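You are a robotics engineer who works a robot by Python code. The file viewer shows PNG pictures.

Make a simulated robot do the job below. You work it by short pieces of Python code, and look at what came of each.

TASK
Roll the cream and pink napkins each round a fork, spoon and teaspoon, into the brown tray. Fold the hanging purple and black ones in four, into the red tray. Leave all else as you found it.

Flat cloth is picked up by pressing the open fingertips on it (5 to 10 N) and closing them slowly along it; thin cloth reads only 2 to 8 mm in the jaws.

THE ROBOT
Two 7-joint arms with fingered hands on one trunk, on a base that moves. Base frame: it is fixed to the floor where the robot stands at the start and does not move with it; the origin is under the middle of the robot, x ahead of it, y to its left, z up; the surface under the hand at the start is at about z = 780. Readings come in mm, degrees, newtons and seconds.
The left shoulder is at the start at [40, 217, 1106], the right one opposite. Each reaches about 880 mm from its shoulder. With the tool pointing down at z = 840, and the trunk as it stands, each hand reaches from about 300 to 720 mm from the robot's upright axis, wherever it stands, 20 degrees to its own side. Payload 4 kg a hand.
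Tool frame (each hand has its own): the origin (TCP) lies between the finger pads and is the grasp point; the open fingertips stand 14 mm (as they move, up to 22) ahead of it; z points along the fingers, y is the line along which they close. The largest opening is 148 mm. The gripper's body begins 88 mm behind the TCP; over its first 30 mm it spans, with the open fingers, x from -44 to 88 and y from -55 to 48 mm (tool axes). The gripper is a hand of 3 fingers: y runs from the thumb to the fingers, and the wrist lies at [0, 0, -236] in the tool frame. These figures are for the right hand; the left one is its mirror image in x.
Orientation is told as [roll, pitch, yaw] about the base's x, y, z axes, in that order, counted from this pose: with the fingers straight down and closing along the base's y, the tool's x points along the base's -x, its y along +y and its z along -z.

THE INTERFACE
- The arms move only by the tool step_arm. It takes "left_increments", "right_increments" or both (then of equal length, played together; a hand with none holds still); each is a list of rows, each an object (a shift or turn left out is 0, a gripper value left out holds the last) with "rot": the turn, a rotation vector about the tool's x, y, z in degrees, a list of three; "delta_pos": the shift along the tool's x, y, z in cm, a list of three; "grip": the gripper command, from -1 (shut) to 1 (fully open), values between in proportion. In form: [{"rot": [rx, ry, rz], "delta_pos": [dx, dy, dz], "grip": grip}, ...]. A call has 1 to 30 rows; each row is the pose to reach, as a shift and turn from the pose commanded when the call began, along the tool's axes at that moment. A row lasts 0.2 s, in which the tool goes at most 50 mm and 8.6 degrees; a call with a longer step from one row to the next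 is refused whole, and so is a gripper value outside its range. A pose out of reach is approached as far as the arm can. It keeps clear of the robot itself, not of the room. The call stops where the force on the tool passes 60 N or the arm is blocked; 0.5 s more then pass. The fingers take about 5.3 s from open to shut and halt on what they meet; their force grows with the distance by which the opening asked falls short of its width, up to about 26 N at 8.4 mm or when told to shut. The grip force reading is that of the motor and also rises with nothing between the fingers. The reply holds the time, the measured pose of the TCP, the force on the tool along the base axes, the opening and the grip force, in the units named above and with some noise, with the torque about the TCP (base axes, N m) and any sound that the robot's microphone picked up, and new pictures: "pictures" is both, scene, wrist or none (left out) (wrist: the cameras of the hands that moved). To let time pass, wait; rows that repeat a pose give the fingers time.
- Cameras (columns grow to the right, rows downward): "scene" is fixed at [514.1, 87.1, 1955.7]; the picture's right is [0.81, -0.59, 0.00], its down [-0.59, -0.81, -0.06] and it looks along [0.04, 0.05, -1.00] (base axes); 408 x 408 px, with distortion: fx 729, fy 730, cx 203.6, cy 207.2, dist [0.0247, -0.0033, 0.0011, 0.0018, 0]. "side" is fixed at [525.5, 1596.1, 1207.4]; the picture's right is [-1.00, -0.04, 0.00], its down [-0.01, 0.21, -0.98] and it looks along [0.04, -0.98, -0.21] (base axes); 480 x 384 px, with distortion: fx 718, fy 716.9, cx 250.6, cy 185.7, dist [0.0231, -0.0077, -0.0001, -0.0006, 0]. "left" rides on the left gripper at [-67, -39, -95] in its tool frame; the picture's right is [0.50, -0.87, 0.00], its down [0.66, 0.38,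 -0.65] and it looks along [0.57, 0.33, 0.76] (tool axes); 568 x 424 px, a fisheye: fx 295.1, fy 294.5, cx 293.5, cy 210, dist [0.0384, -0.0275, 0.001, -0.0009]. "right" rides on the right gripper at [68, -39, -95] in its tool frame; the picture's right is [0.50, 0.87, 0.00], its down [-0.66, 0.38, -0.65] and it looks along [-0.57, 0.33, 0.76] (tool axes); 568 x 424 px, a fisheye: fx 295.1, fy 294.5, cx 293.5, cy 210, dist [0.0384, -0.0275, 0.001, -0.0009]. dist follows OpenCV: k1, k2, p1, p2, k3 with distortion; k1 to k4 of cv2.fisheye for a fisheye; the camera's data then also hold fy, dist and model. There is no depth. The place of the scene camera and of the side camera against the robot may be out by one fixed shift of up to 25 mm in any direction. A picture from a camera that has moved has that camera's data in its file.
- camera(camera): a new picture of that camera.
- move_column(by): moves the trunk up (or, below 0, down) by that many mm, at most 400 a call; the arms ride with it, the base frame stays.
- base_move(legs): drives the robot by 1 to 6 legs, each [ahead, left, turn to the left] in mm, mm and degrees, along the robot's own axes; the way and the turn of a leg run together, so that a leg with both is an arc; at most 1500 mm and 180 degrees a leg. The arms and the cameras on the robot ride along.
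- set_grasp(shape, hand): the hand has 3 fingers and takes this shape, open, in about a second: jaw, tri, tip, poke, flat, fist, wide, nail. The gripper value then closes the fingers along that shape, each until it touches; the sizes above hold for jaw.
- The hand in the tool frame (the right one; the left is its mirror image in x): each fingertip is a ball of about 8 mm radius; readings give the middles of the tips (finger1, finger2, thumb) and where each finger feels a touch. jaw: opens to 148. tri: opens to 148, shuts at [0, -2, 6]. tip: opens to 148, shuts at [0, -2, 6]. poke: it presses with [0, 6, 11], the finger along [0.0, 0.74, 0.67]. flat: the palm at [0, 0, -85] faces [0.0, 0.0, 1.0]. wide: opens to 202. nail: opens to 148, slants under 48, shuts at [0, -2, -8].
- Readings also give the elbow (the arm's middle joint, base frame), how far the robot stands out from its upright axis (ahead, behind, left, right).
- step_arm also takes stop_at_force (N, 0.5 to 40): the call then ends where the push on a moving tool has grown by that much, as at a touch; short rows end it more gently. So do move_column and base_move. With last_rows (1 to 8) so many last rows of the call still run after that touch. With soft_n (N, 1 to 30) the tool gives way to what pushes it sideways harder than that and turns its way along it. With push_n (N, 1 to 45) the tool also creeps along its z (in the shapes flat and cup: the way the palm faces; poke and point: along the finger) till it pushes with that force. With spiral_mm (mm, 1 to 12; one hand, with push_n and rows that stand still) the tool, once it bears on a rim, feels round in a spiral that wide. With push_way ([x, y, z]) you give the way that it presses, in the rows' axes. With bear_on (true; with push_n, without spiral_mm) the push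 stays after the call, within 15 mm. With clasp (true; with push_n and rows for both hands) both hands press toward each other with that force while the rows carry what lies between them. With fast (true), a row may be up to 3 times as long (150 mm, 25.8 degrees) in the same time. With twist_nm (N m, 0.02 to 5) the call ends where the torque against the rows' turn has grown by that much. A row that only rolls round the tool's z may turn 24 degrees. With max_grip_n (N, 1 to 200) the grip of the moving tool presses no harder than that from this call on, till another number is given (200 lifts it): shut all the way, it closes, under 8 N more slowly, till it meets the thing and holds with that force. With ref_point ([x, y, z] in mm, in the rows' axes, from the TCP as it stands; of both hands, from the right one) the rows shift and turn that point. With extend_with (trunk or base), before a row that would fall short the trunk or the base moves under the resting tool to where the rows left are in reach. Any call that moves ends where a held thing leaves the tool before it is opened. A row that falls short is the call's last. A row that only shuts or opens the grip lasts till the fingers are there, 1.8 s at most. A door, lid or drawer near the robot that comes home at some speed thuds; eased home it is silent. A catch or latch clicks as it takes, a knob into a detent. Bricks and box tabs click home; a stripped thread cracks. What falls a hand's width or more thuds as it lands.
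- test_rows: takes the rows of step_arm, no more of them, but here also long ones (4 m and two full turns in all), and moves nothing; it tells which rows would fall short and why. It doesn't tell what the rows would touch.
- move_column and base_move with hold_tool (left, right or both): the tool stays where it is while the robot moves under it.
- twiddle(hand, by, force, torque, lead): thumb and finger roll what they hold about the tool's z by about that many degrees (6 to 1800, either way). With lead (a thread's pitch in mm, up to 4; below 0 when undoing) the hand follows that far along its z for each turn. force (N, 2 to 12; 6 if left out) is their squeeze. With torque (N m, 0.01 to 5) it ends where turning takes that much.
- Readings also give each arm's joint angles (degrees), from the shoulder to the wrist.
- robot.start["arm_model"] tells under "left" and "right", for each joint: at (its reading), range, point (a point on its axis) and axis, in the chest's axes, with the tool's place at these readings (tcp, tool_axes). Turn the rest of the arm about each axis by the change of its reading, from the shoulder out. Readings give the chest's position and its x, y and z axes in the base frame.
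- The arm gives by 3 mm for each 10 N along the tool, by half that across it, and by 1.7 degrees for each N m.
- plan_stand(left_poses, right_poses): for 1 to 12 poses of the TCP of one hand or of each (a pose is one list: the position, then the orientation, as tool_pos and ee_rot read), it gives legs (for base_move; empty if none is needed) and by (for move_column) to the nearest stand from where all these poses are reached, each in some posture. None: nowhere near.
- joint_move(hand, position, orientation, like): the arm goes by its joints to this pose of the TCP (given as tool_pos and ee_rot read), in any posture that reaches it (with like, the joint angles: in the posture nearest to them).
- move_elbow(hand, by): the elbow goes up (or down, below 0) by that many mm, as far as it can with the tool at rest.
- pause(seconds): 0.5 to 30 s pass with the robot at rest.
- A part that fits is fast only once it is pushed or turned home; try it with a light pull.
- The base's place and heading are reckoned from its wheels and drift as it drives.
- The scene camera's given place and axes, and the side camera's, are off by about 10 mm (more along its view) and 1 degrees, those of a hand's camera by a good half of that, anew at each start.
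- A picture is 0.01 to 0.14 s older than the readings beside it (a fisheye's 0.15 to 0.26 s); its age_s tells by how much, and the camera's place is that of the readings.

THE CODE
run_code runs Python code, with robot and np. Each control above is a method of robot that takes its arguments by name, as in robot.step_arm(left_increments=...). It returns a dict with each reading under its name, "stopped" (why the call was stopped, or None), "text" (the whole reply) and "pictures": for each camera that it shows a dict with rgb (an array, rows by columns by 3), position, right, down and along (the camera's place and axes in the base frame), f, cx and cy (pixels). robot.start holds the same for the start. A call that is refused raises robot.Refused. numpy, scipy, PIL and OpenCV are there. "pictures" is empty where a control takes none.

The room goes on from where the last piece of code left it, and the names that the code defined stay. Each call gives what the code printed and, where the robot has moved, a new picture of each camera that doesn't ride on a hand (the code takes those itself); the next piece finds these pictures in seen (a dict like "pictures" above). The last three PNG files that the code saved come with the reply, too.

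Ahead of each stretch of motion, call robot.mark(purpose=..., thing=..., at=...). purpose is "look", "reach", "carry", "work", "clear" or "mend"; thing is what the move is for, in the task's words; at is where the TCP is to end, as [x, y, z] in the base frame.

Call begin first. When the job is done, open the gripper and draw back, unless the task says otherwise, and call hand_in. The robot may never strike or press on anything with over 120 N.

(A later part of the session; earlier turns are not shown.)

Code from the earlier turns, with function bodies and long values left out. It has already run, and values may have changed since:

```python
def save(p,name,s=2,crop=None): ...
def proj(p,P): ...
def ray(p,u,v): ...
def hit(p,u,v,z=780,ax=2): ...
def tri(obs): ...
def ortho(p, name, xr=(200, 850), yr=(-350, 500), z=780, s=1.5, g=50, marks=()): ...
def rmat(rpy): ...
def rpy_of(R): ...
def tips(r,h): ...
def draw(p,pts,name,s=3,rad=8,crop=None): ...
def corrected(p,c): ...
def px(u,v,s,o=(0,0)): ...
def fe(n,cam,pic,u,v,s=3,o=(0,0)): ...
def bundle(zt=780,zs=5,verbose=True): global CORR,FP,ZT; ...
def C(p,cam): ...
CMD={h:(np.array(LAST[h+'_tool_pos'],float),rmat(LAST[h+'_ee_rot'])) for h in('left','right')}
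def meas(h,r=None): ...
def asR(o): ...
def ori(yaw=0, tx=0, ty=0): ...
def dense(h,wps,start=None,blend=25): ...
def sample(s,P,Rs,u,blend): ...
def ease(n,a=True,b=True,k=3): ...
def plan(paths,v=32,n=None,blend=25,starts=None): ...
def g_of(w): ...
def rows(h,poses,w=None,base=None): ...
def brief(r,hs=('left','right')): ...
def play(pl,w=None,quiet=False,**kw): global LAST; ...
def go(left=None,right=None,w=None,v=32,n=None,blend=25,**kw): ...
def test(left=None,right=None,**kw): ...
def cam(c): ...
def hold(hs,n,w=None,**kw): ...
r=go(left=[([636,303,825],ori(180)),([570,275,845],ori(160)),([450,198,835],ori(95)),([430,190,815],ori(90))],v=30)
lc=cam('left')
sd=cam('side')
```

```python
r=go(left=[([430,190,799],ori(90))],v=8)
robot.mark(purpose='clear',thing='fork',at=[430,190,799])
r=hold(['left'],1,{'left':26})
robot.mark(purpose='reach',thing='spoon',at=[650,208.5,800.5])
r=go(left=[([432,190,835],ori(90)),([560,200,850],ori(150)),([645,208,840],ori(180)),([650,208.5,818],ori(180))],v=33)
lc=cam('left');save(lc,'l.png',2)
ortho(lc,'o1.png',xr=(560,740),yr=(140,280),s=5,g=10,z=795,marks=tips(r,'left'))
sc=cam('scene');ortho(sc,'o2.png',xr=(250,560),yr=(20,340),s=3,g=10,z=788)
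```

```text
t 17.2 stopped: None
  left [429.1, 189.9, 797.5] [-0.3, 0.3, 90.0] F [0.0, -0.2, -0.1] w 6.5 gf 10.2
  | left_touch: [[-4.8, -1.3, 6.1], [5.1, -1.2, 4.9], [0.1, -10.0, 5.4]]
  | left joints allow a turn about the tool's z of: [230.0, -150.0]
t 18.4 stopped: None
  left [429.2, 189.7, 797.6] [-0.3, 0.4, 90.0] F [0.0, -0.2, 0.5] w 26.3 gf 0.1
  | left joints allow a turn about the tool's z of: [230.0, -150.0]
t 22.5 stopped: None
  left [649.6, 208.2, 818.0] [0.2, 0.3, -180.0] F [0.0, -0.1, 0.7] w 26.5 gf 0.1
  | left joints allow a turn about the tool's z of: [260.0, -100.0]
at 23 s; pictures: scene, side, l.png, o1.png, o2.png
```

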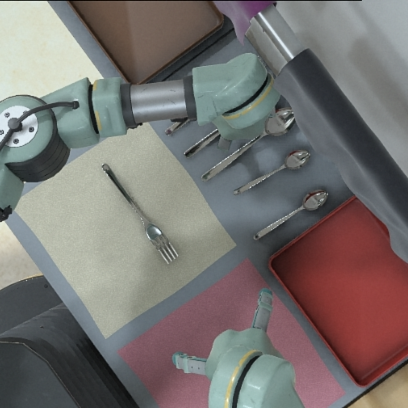

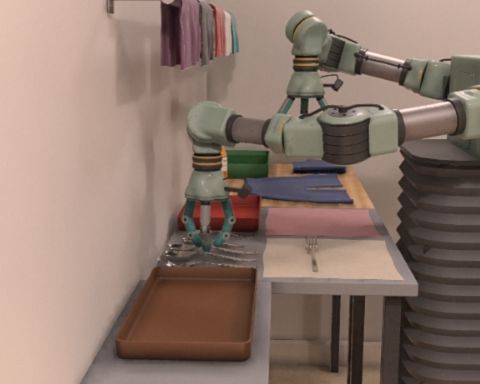

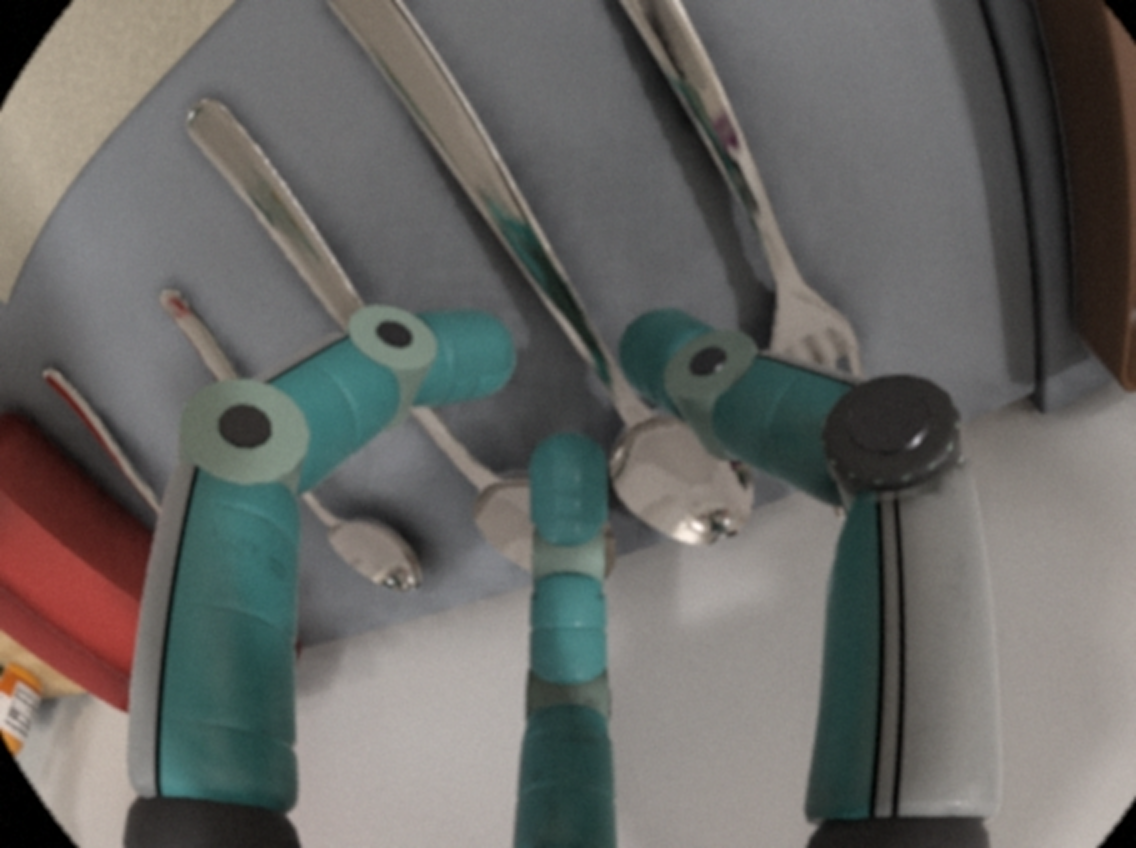

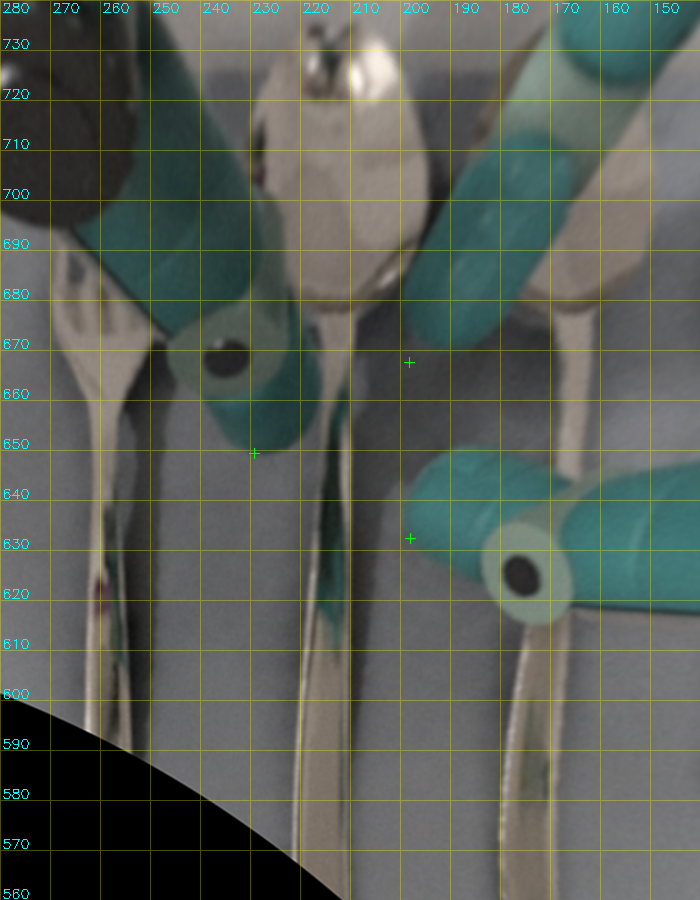

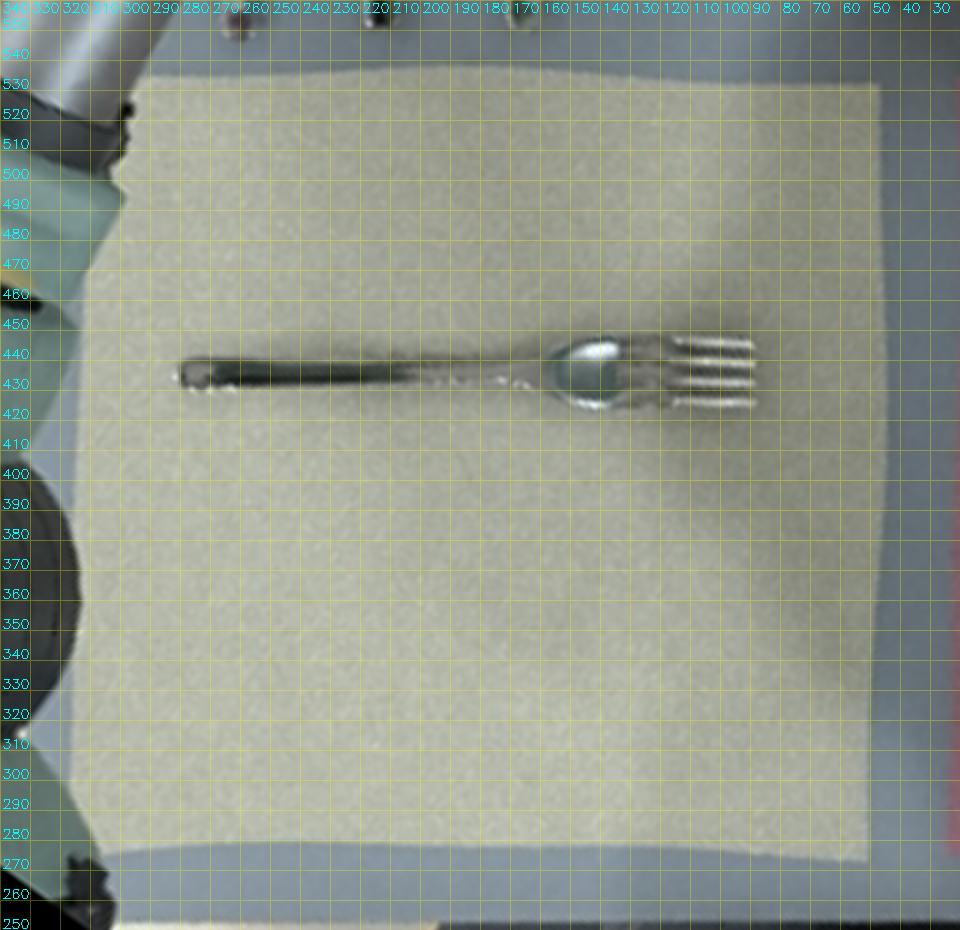

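```python
r=go(left=[([650,209,800.5],ori(180))],v=9)
r=hold(['left'],1,{'left':0})
lc=cam('left');save(lc,'l0.png',2)
assert r['left_width']>3
robot.mark(purpose='carry',thing='spoon',at=[430,181,806])
r=go(left=[([646,209,830],ori(180)),([570,200,848],ori(160)),([450,184,842],ori(95)),([430,181,820],ori(90))],v=30)
lc=cam('left');save(lc,'l.png',2)
sd=cam('side');draw(sd,tips(r,'left'),'c.png',s=10,crop=(270,200,360,290))
```

```text
t 23.9 stopped: None
  left [650.0, 208.8, 800.6] [0.2, 0.4, 180.0] F [-0.1, -0.2, 0.4] w 26.5 gf 0.1
  | left joints allow a turn about the tool's z of: [260.0, -100.0]
t 25.6 stopped: None
  left [650.0, 208.8, 800.4] [0.2, 0.4, 180.0] F [-0.5, 0.0, 0.4] w 6.2 gf 9.7
  | left_touch: [-, -, [-0.2, -8.5, 6.5]]
  | left joints allow a turn about the tool's z of: [260.0, -100.0]
t 30.0 stopped: None
  left [428.9, 180.8, 818.6] [-0.3, -0.1, 89.9] F [-0.1, 0.3, -0.4] w 6.0 gf 10.4
  | left_touch: [-, -, [0.5, -8.7, 5.7]]
  | left joints allow a turn about the tool's z of: [230.0, -160.0]
at 30 s; pictures: scene, side, l0.png, l.png, c.png
```

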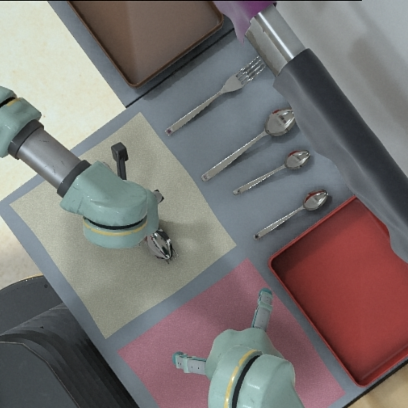

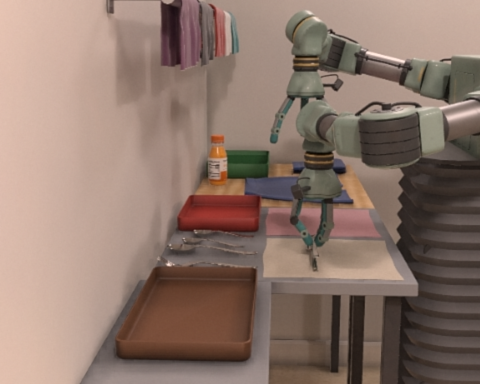

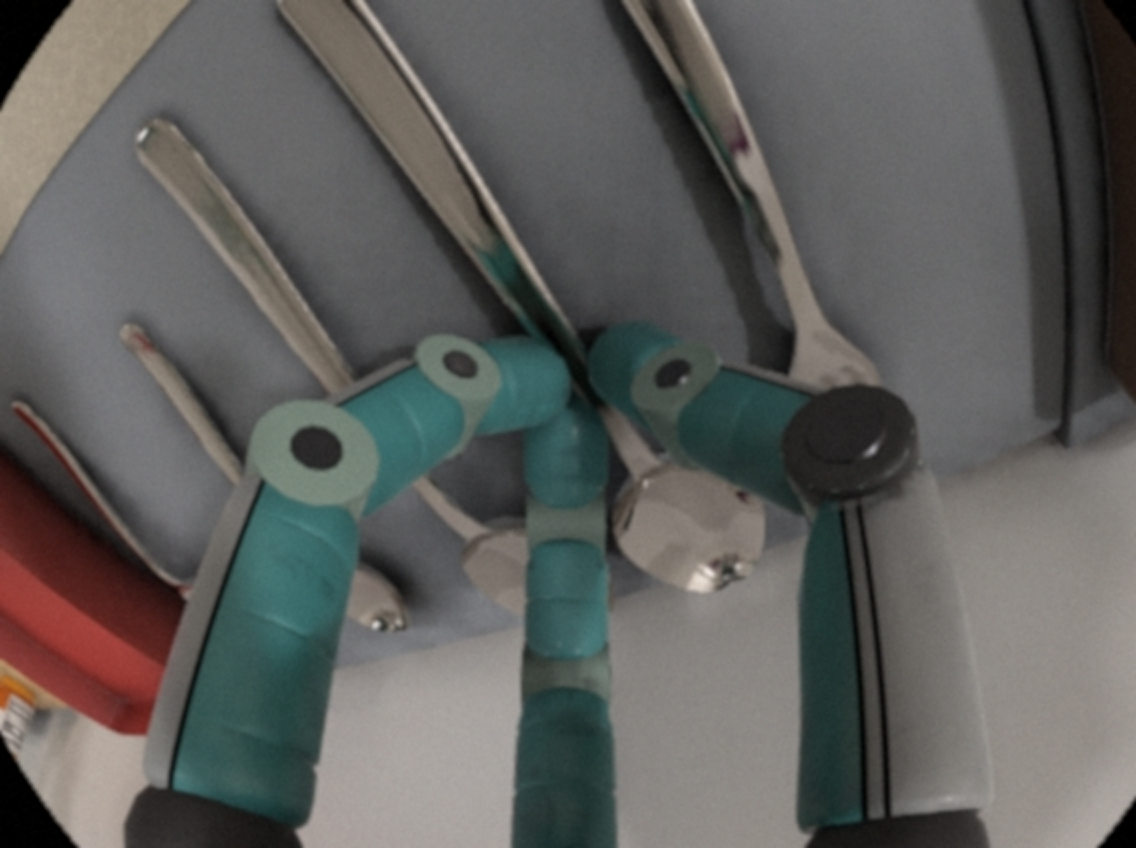

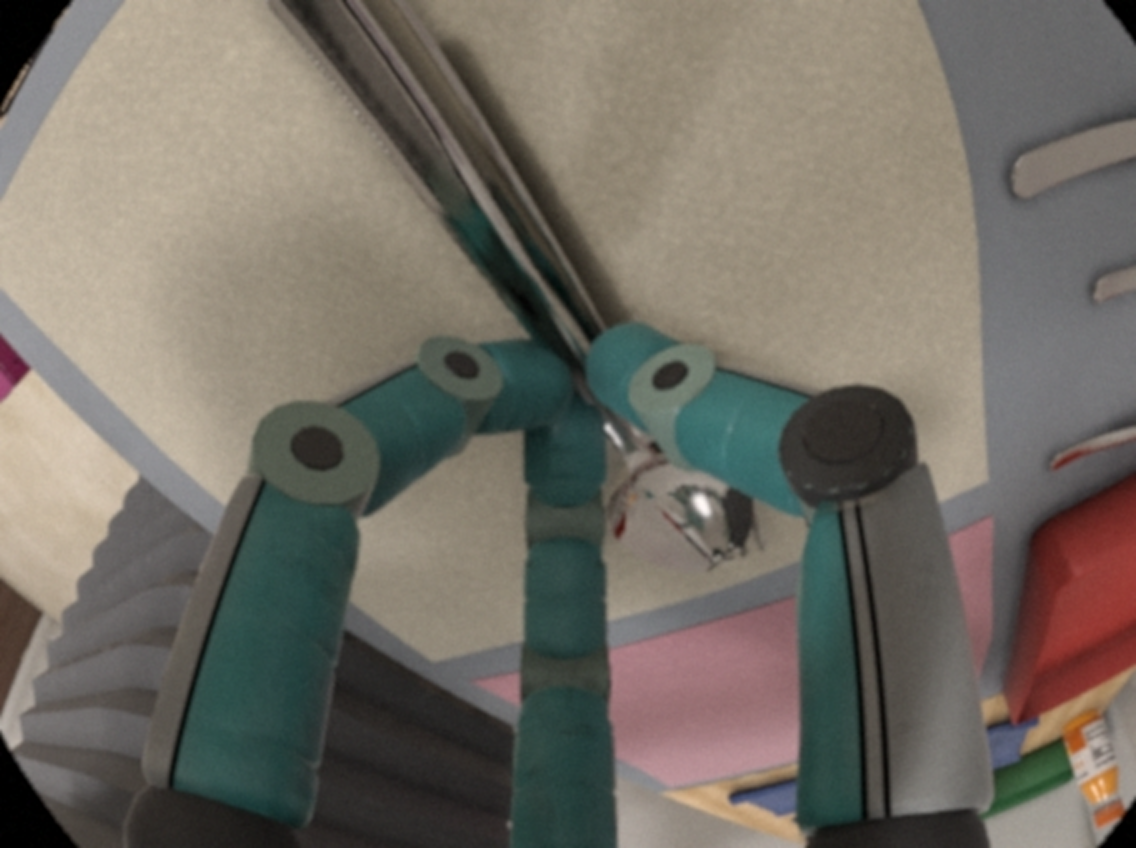

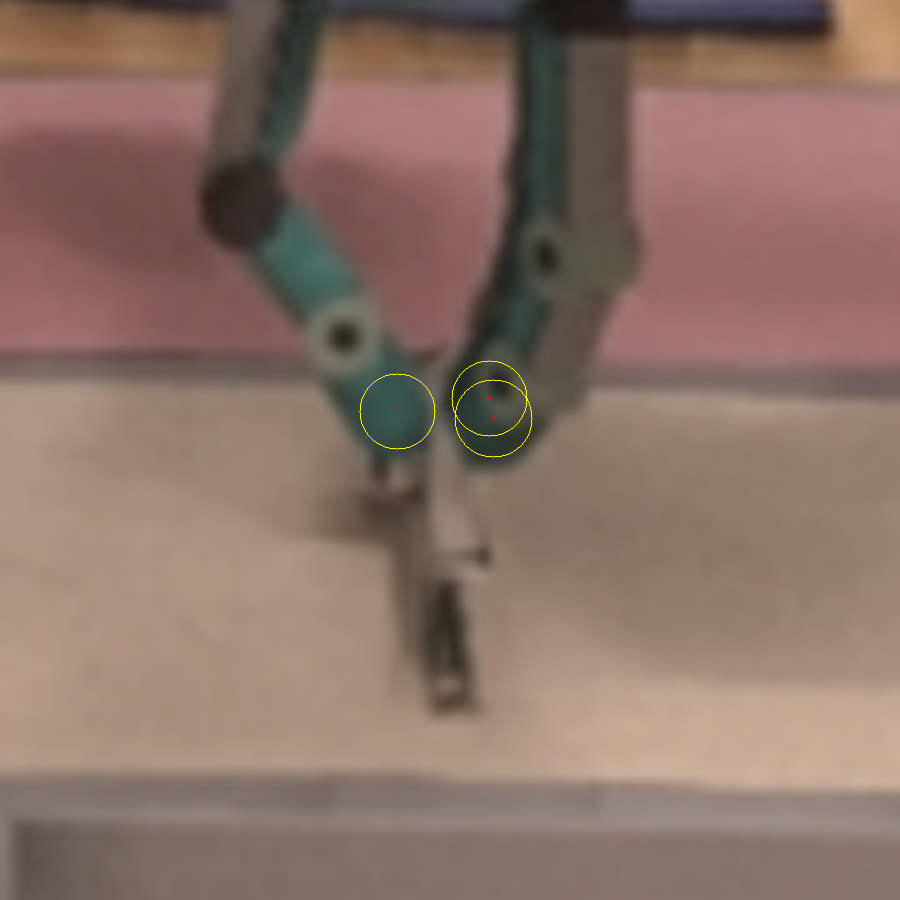

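```python
r=go(left=[([431.5,181,807.5],ori(90))],v=7,stop_at_force=3)
lc=cam('left');save(lc,'l0.png',2)
robot.mark(purpose='clear',thing='spoon',at=[431.5,181,807.5])
r=hold(['left'],1,{'left':26})
robot.mark(purpose='reach',thing='teaspoon',at=[651,99,797.5])
r=go(left=[([433,181,840],ori(90)),([560,130,852],ori(146)),([646,101,840],ori(174)),([651,100,816],ori(174))],v=33)
lc=cam('left')
ortho(lc,'o1.png',xr=(560,740),yr=(30,170),s=5,g=10,z=791,marks=tips(r,'left'))
sc=cam('scene');ortho(sc,'o2.png',xr=(380,490),yr=(60,310),s=5,g=10,z=792)
sd=cam('side');save(sd,'c.png',10,(270,200,360,290))
```

```text
t 31.5 stopped: None
  left [430.3, 181.1, 806.4] [-0.3, -0.1, 89.9] F [-0.3, 0.1, 0.5] w 6.0 gf 10.0
  | left_touch: [-, -, [-0.2, -8.1, 5.4]]
  | left joints allow a turn about the tool's z of: [230.0, -150.0]
t 32.6 stopped: None
  left [430.7, 180.9, 805.9] [-0.3, -0.1, 89.9] F [-0.6, -0.1, 0.6] w 26.3 gf 0.0
  | left joints allow a turn about the tool's z of: [230.0, -150.0]
t 37.2 stopped: None
  left [650.9, 99.7, 816.1] [0.0, 0.1, 174.0] F [-0.7, -0.2, 0.7] w 26.5 gf 0.0
  | left joints allow a turn about the tool's z of: [260.0, -90.0]
at 37 s; pictures: scene, side, o1.png, o2.png, c.png
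```

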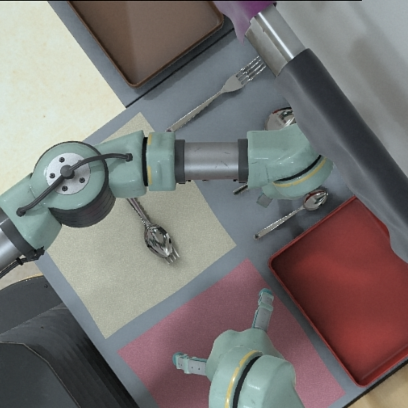

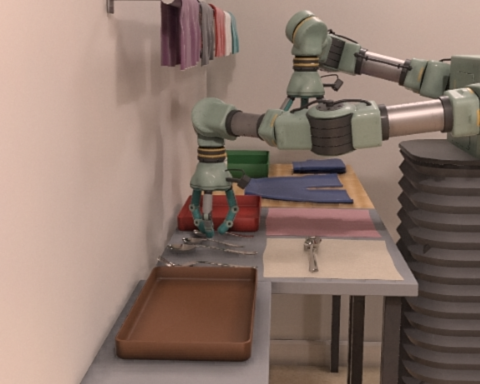

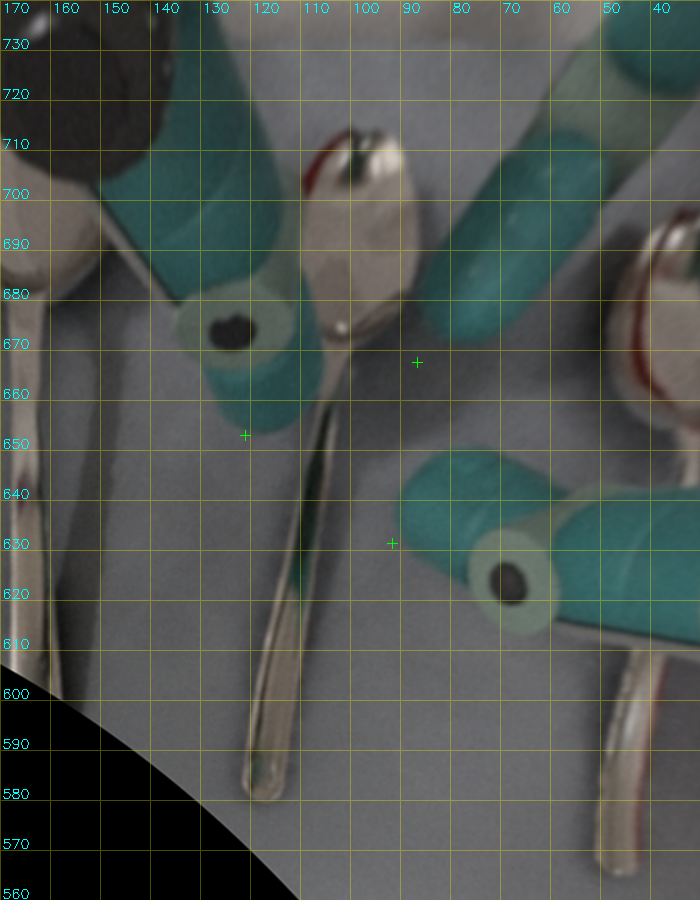

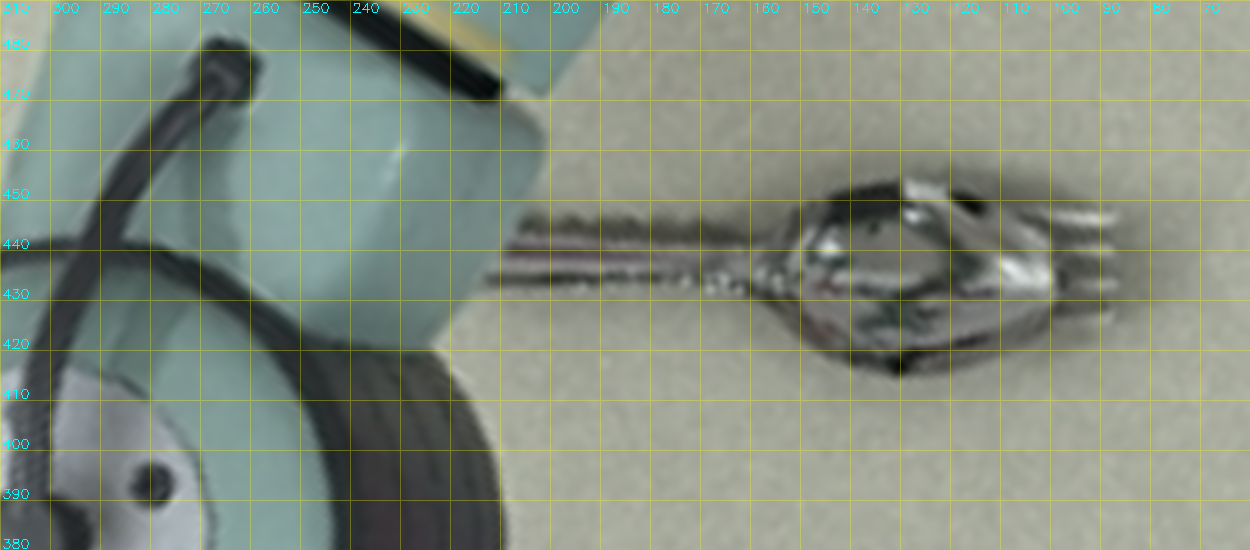

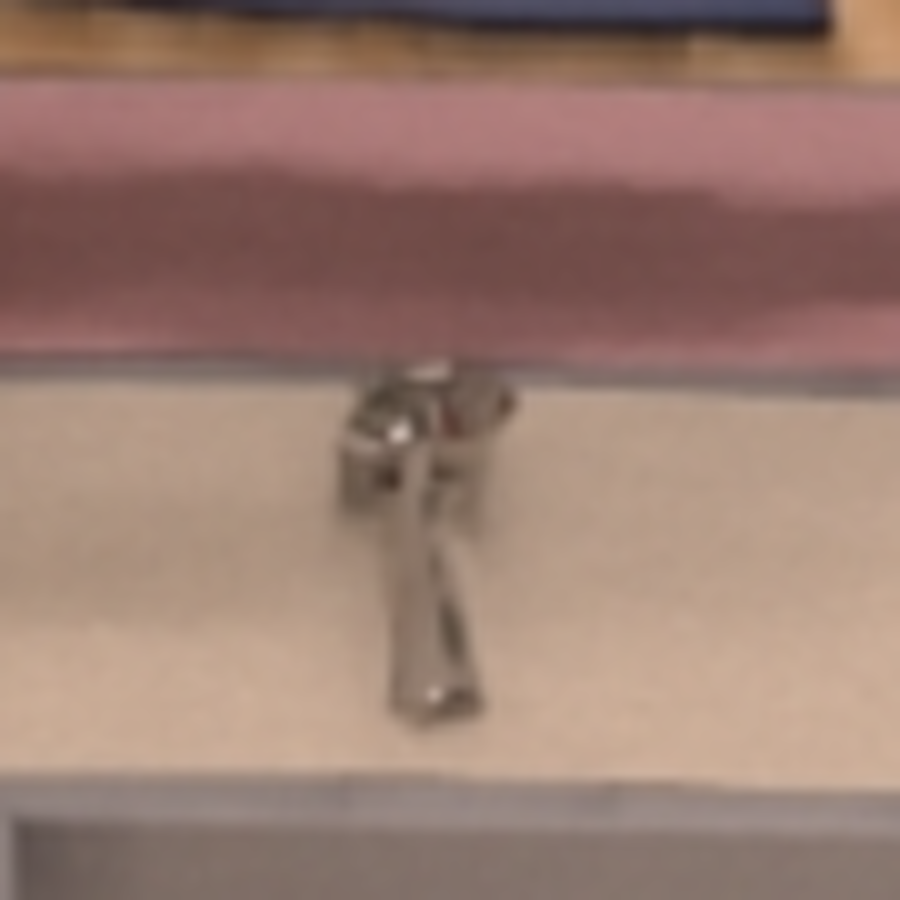

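```python
r=go(left=[([650,100.5,797.5],ori(173))],v=9)
r=hold(['left'],1,{'left':0})
lc=cam('left');save(lc,'l0.png',2)
assert r['left_width']>2
robot.mark(purpose='carry',thing='teaspoon',at=[432,171,813])
r=go(left=[([646,101,830],ori(173)),([570,125,850],ori(155)),([450,167,852],ori(95)),([432,171,830],ori(90))],v=30)
lc=cam('left');save(lc,'l.png',2)
sd=cam('side');draw(sd,tips(r,'left'),'c.png',s=10,crop=(270,200,360,290))
```

```text
t 38.6 stopped: None
  left [649.8, 100.6, 798.0] [0.2, 0.2, 173.2] F [-0.1, -0.3, 0.5] w 26.5 gf 0.1
  | left joints allow a turn about the tool's z of: [260.0, -90.0]
t 40.5 stopped: None
  left [649.5, 100.7, 797.9] [0.2, 0.2, 173.2] F [-0.2, -0.1, 1.9] w 7.5 gf 10.1
  | left_touch: [-, -, [-0.6, -6.0, 6.9]]
  | left joints allow a turn about the tool's z of: [260.0, -90.0]
t 41.8 stopped: stopped in row 4 (left hand): the held thing left the tool; the commanded pose is now the measured one
  left [625.5, 107.7, 833.2] [-0.2, 0.4, 168.3] F [0.0, -0.3, 0.2] w 0.0 gf 2.5
  | left joints allow a turn about the tool's z of: [260.0, -100.0]
  | stopped in row 4 (left hand): the held thing left the tool; the commanded pose is now the measured one
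at 42 s; pictures: scene, side, l0.png, l.png, c.png
```

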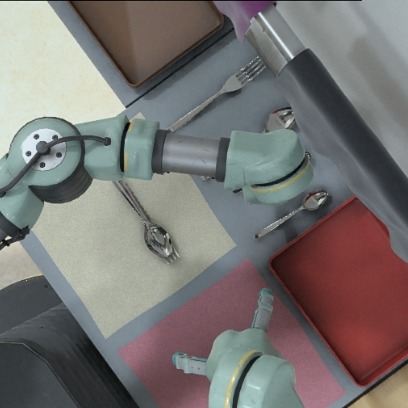

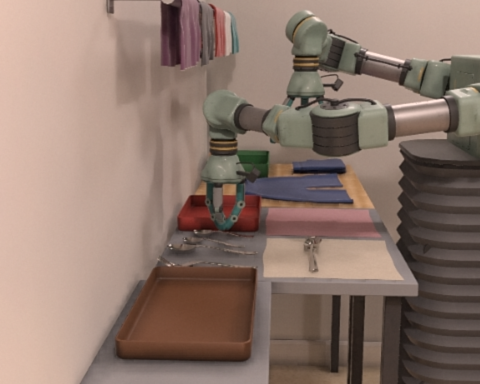

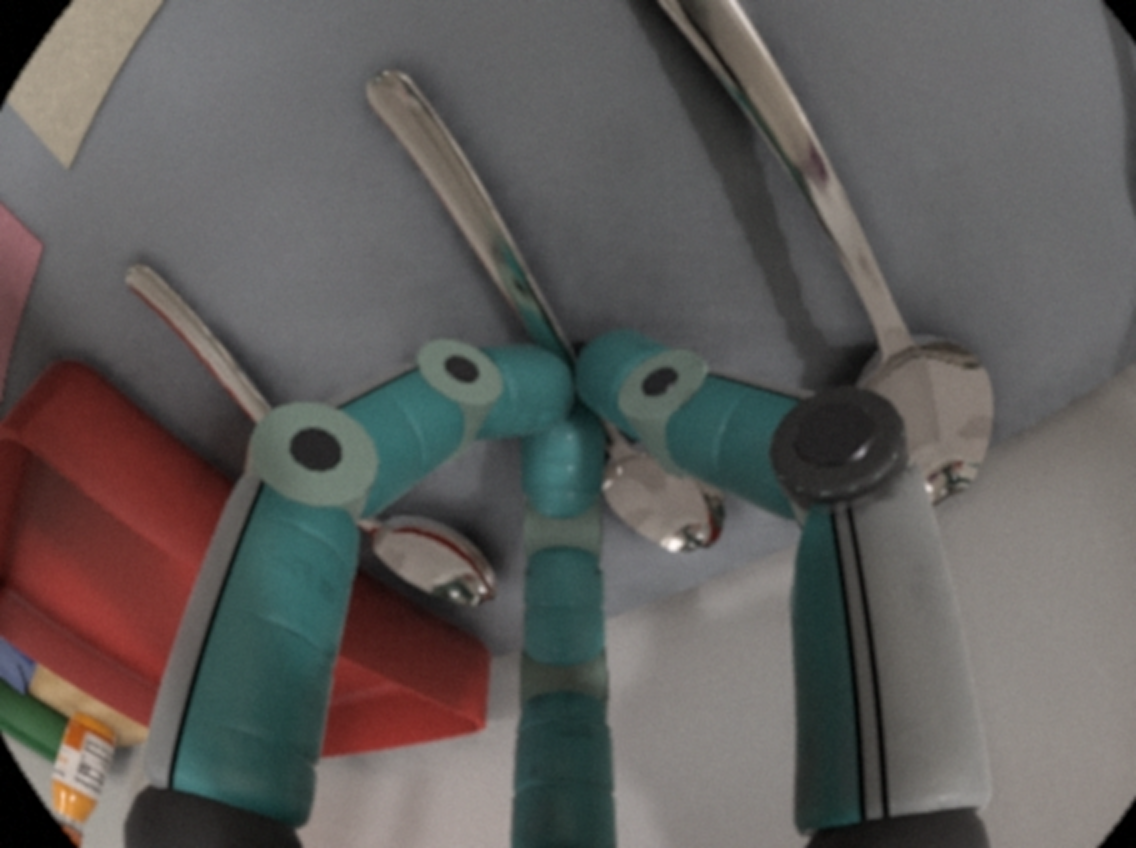

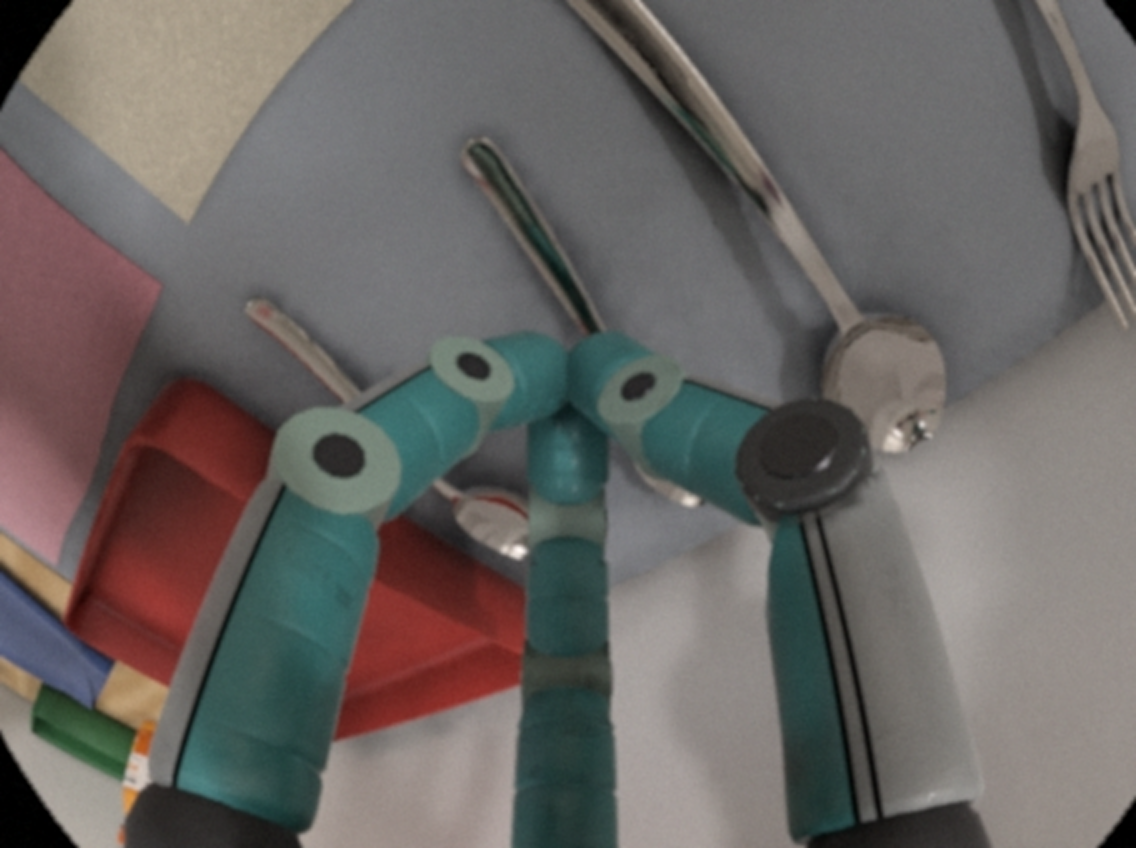

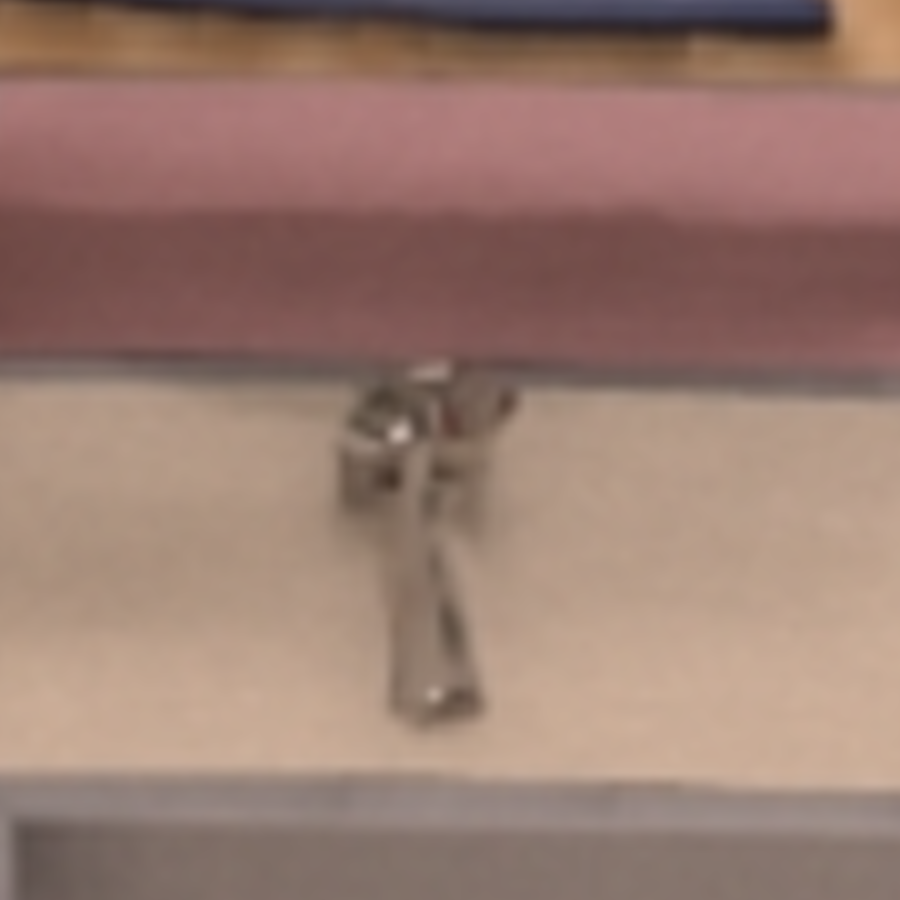

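```python
ortho(lc,'o1.png',xr=(560,740),yr=(10,170),s=5,g=10,z=784,marks=tips(r,'left'))
sd=cam('side');save(sd,'c.png',10,(140,200,290,280))
```

```text
at 42 s; pictures: o1.png, c.png
```

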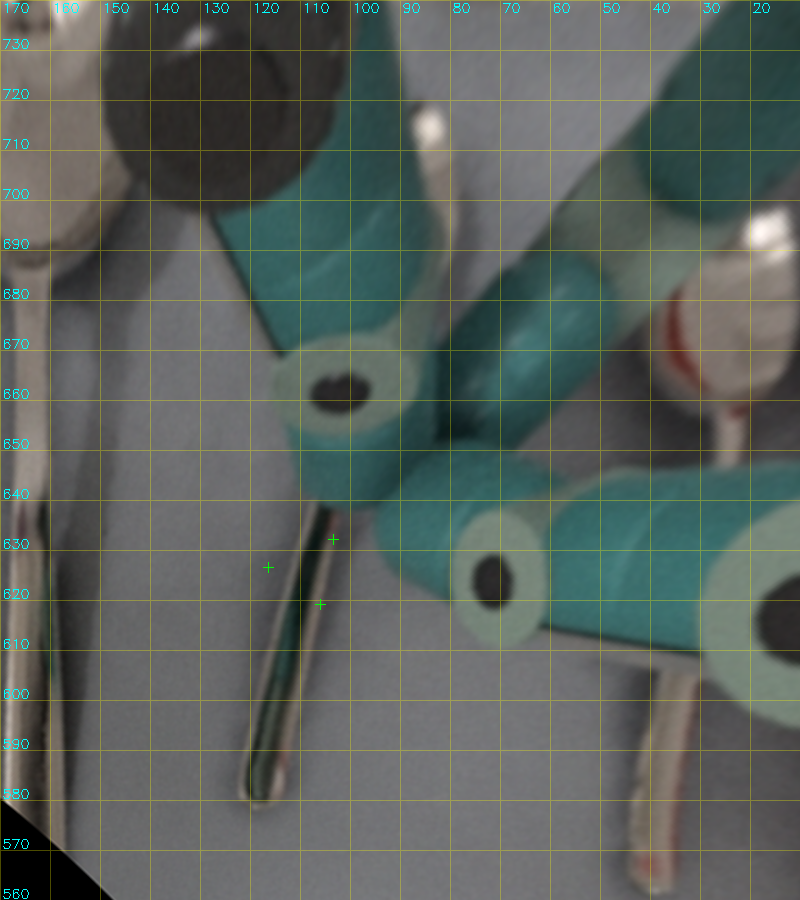

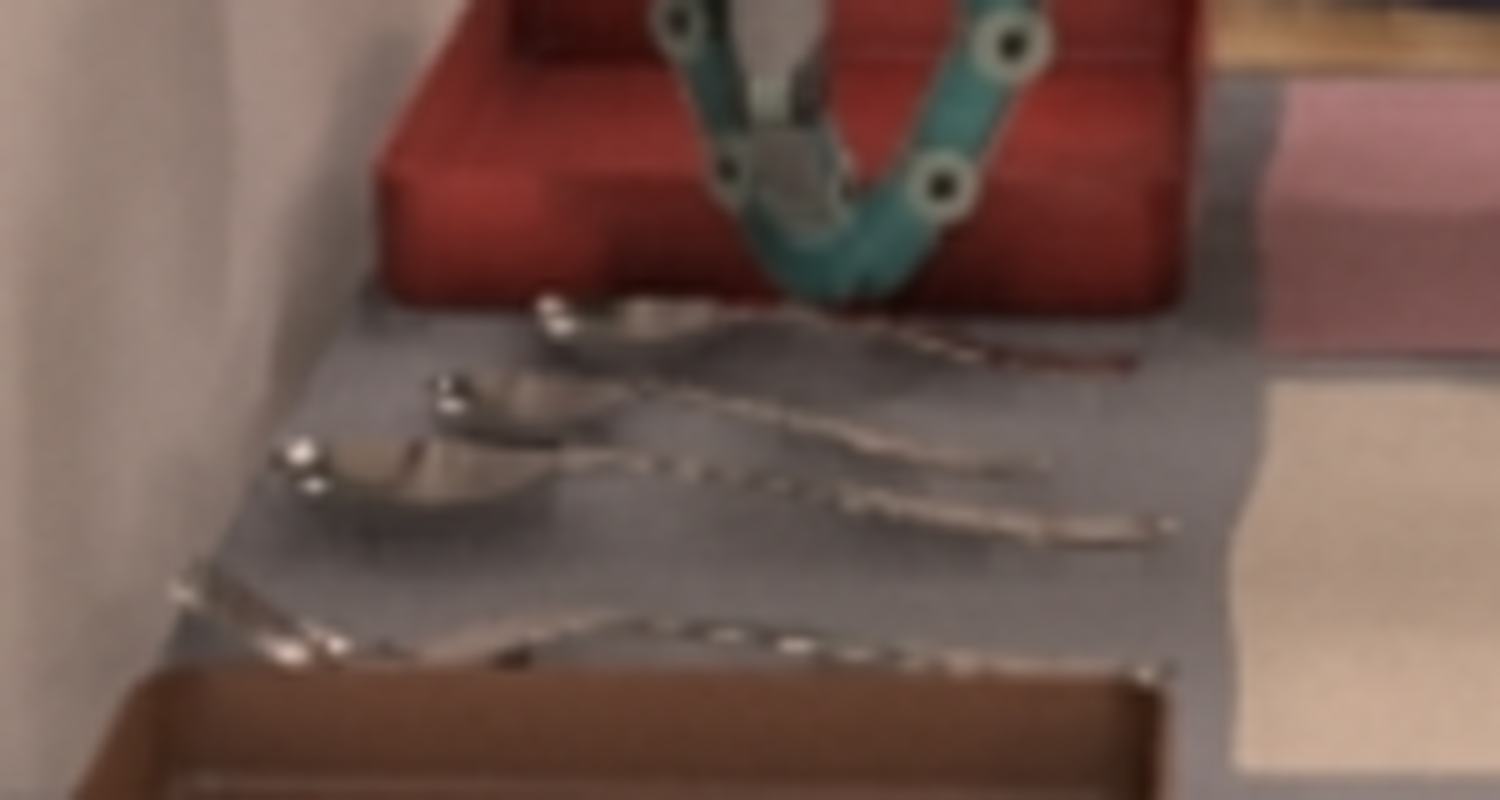

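```python
robot.mark(purpose='mend',thing='teaspoon',at=[654,100,795])
r=go(left=[([653,100,822],ori(171)),([654,100,806],ori(171))],w={'left':24},n=7)
r=go(left=[([654,100,795],ori(171))],v=6,stop_at_force=3)
lc=cam('left');save(lc,'l0.png',2)
r=hold(['left'],1,{'left':0})
print(r['left_fingertips'])
lc=cam('left');save(lc,'l.png',2)
```

```text
t 43.7 stopped: None
  left [654.2, 99.5, 806.1] [0.0, -0.2, 171.0] F [-0.4, -0.1, 0.2] w 22.6 gf 0.0
  | left joints allow a turn about the tool's z of: [250.0, -100.0]
t 45.0 stopped: None
  left [654.5, 99.7, 795.6] [-0.1, -0.1, 171.0] F [-0.8, -0.2, 0.7] w 22.6 gf 0.0
  | left joints allow a turn about the tool's z of: [250.0, -100.0]
t 46.9 stopped: None
  left [654.6, 99.8, 795.8] [-0.1, -0.1, 171.0] F [0.2, 0.1, 2.5] w 0.0 gf 3.6
  | left joints allow a turn about the tool's z of: [250.0, -100.0]
[[-5.9, 3.2, 7.0], [7.3, 3.2, 7.0], [0.4, -9.3, 6.8]]
at 47 s; pictures: scene, side, l0.png, l.png
```

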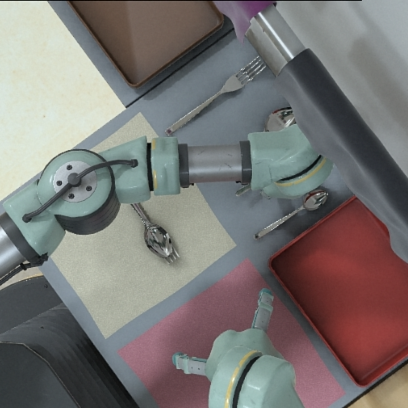

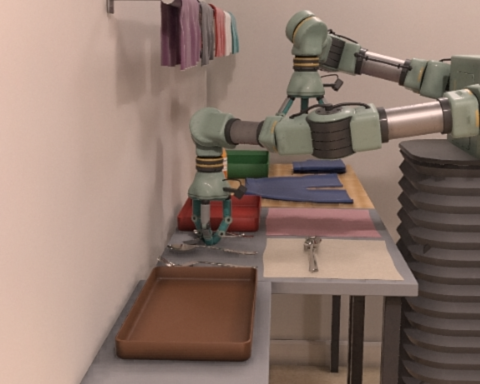

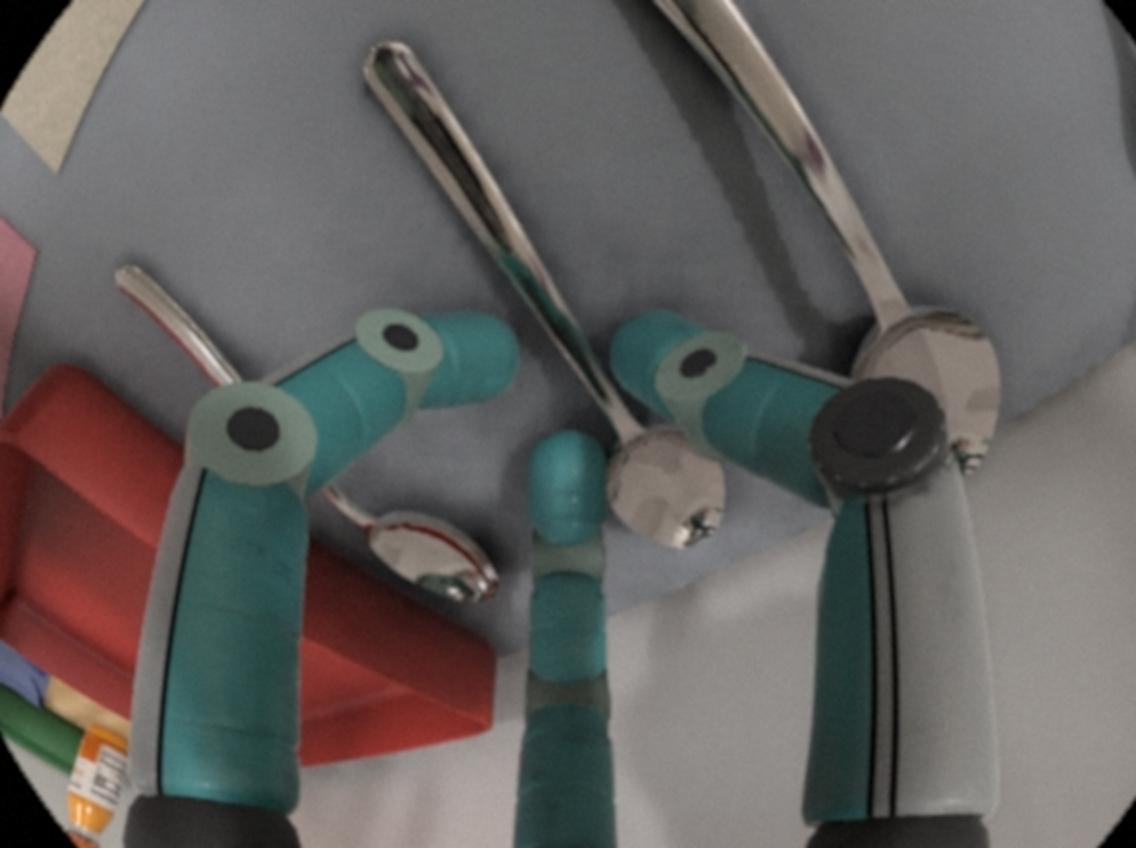

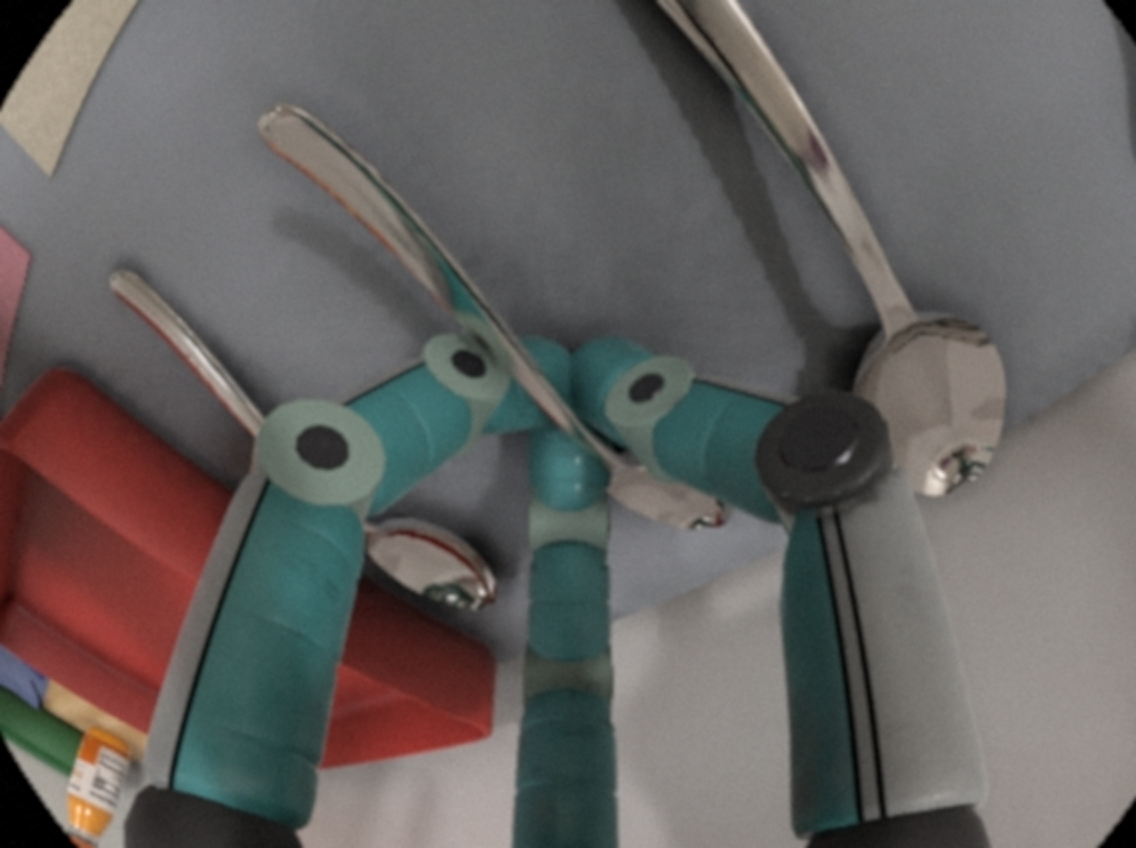

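```python
ims=[robot.camera(camera='side')['pictures']['side']['rgb'].astype(float) for _ in range(6)]
save(np.mean(ims,0).astype(np.uint8),'c.png',12,(160,195,270,270))
save(lc,'l.png',5,(120,30,390,290))
```

```text
at 47 s; pictures: c.png, l.png
```

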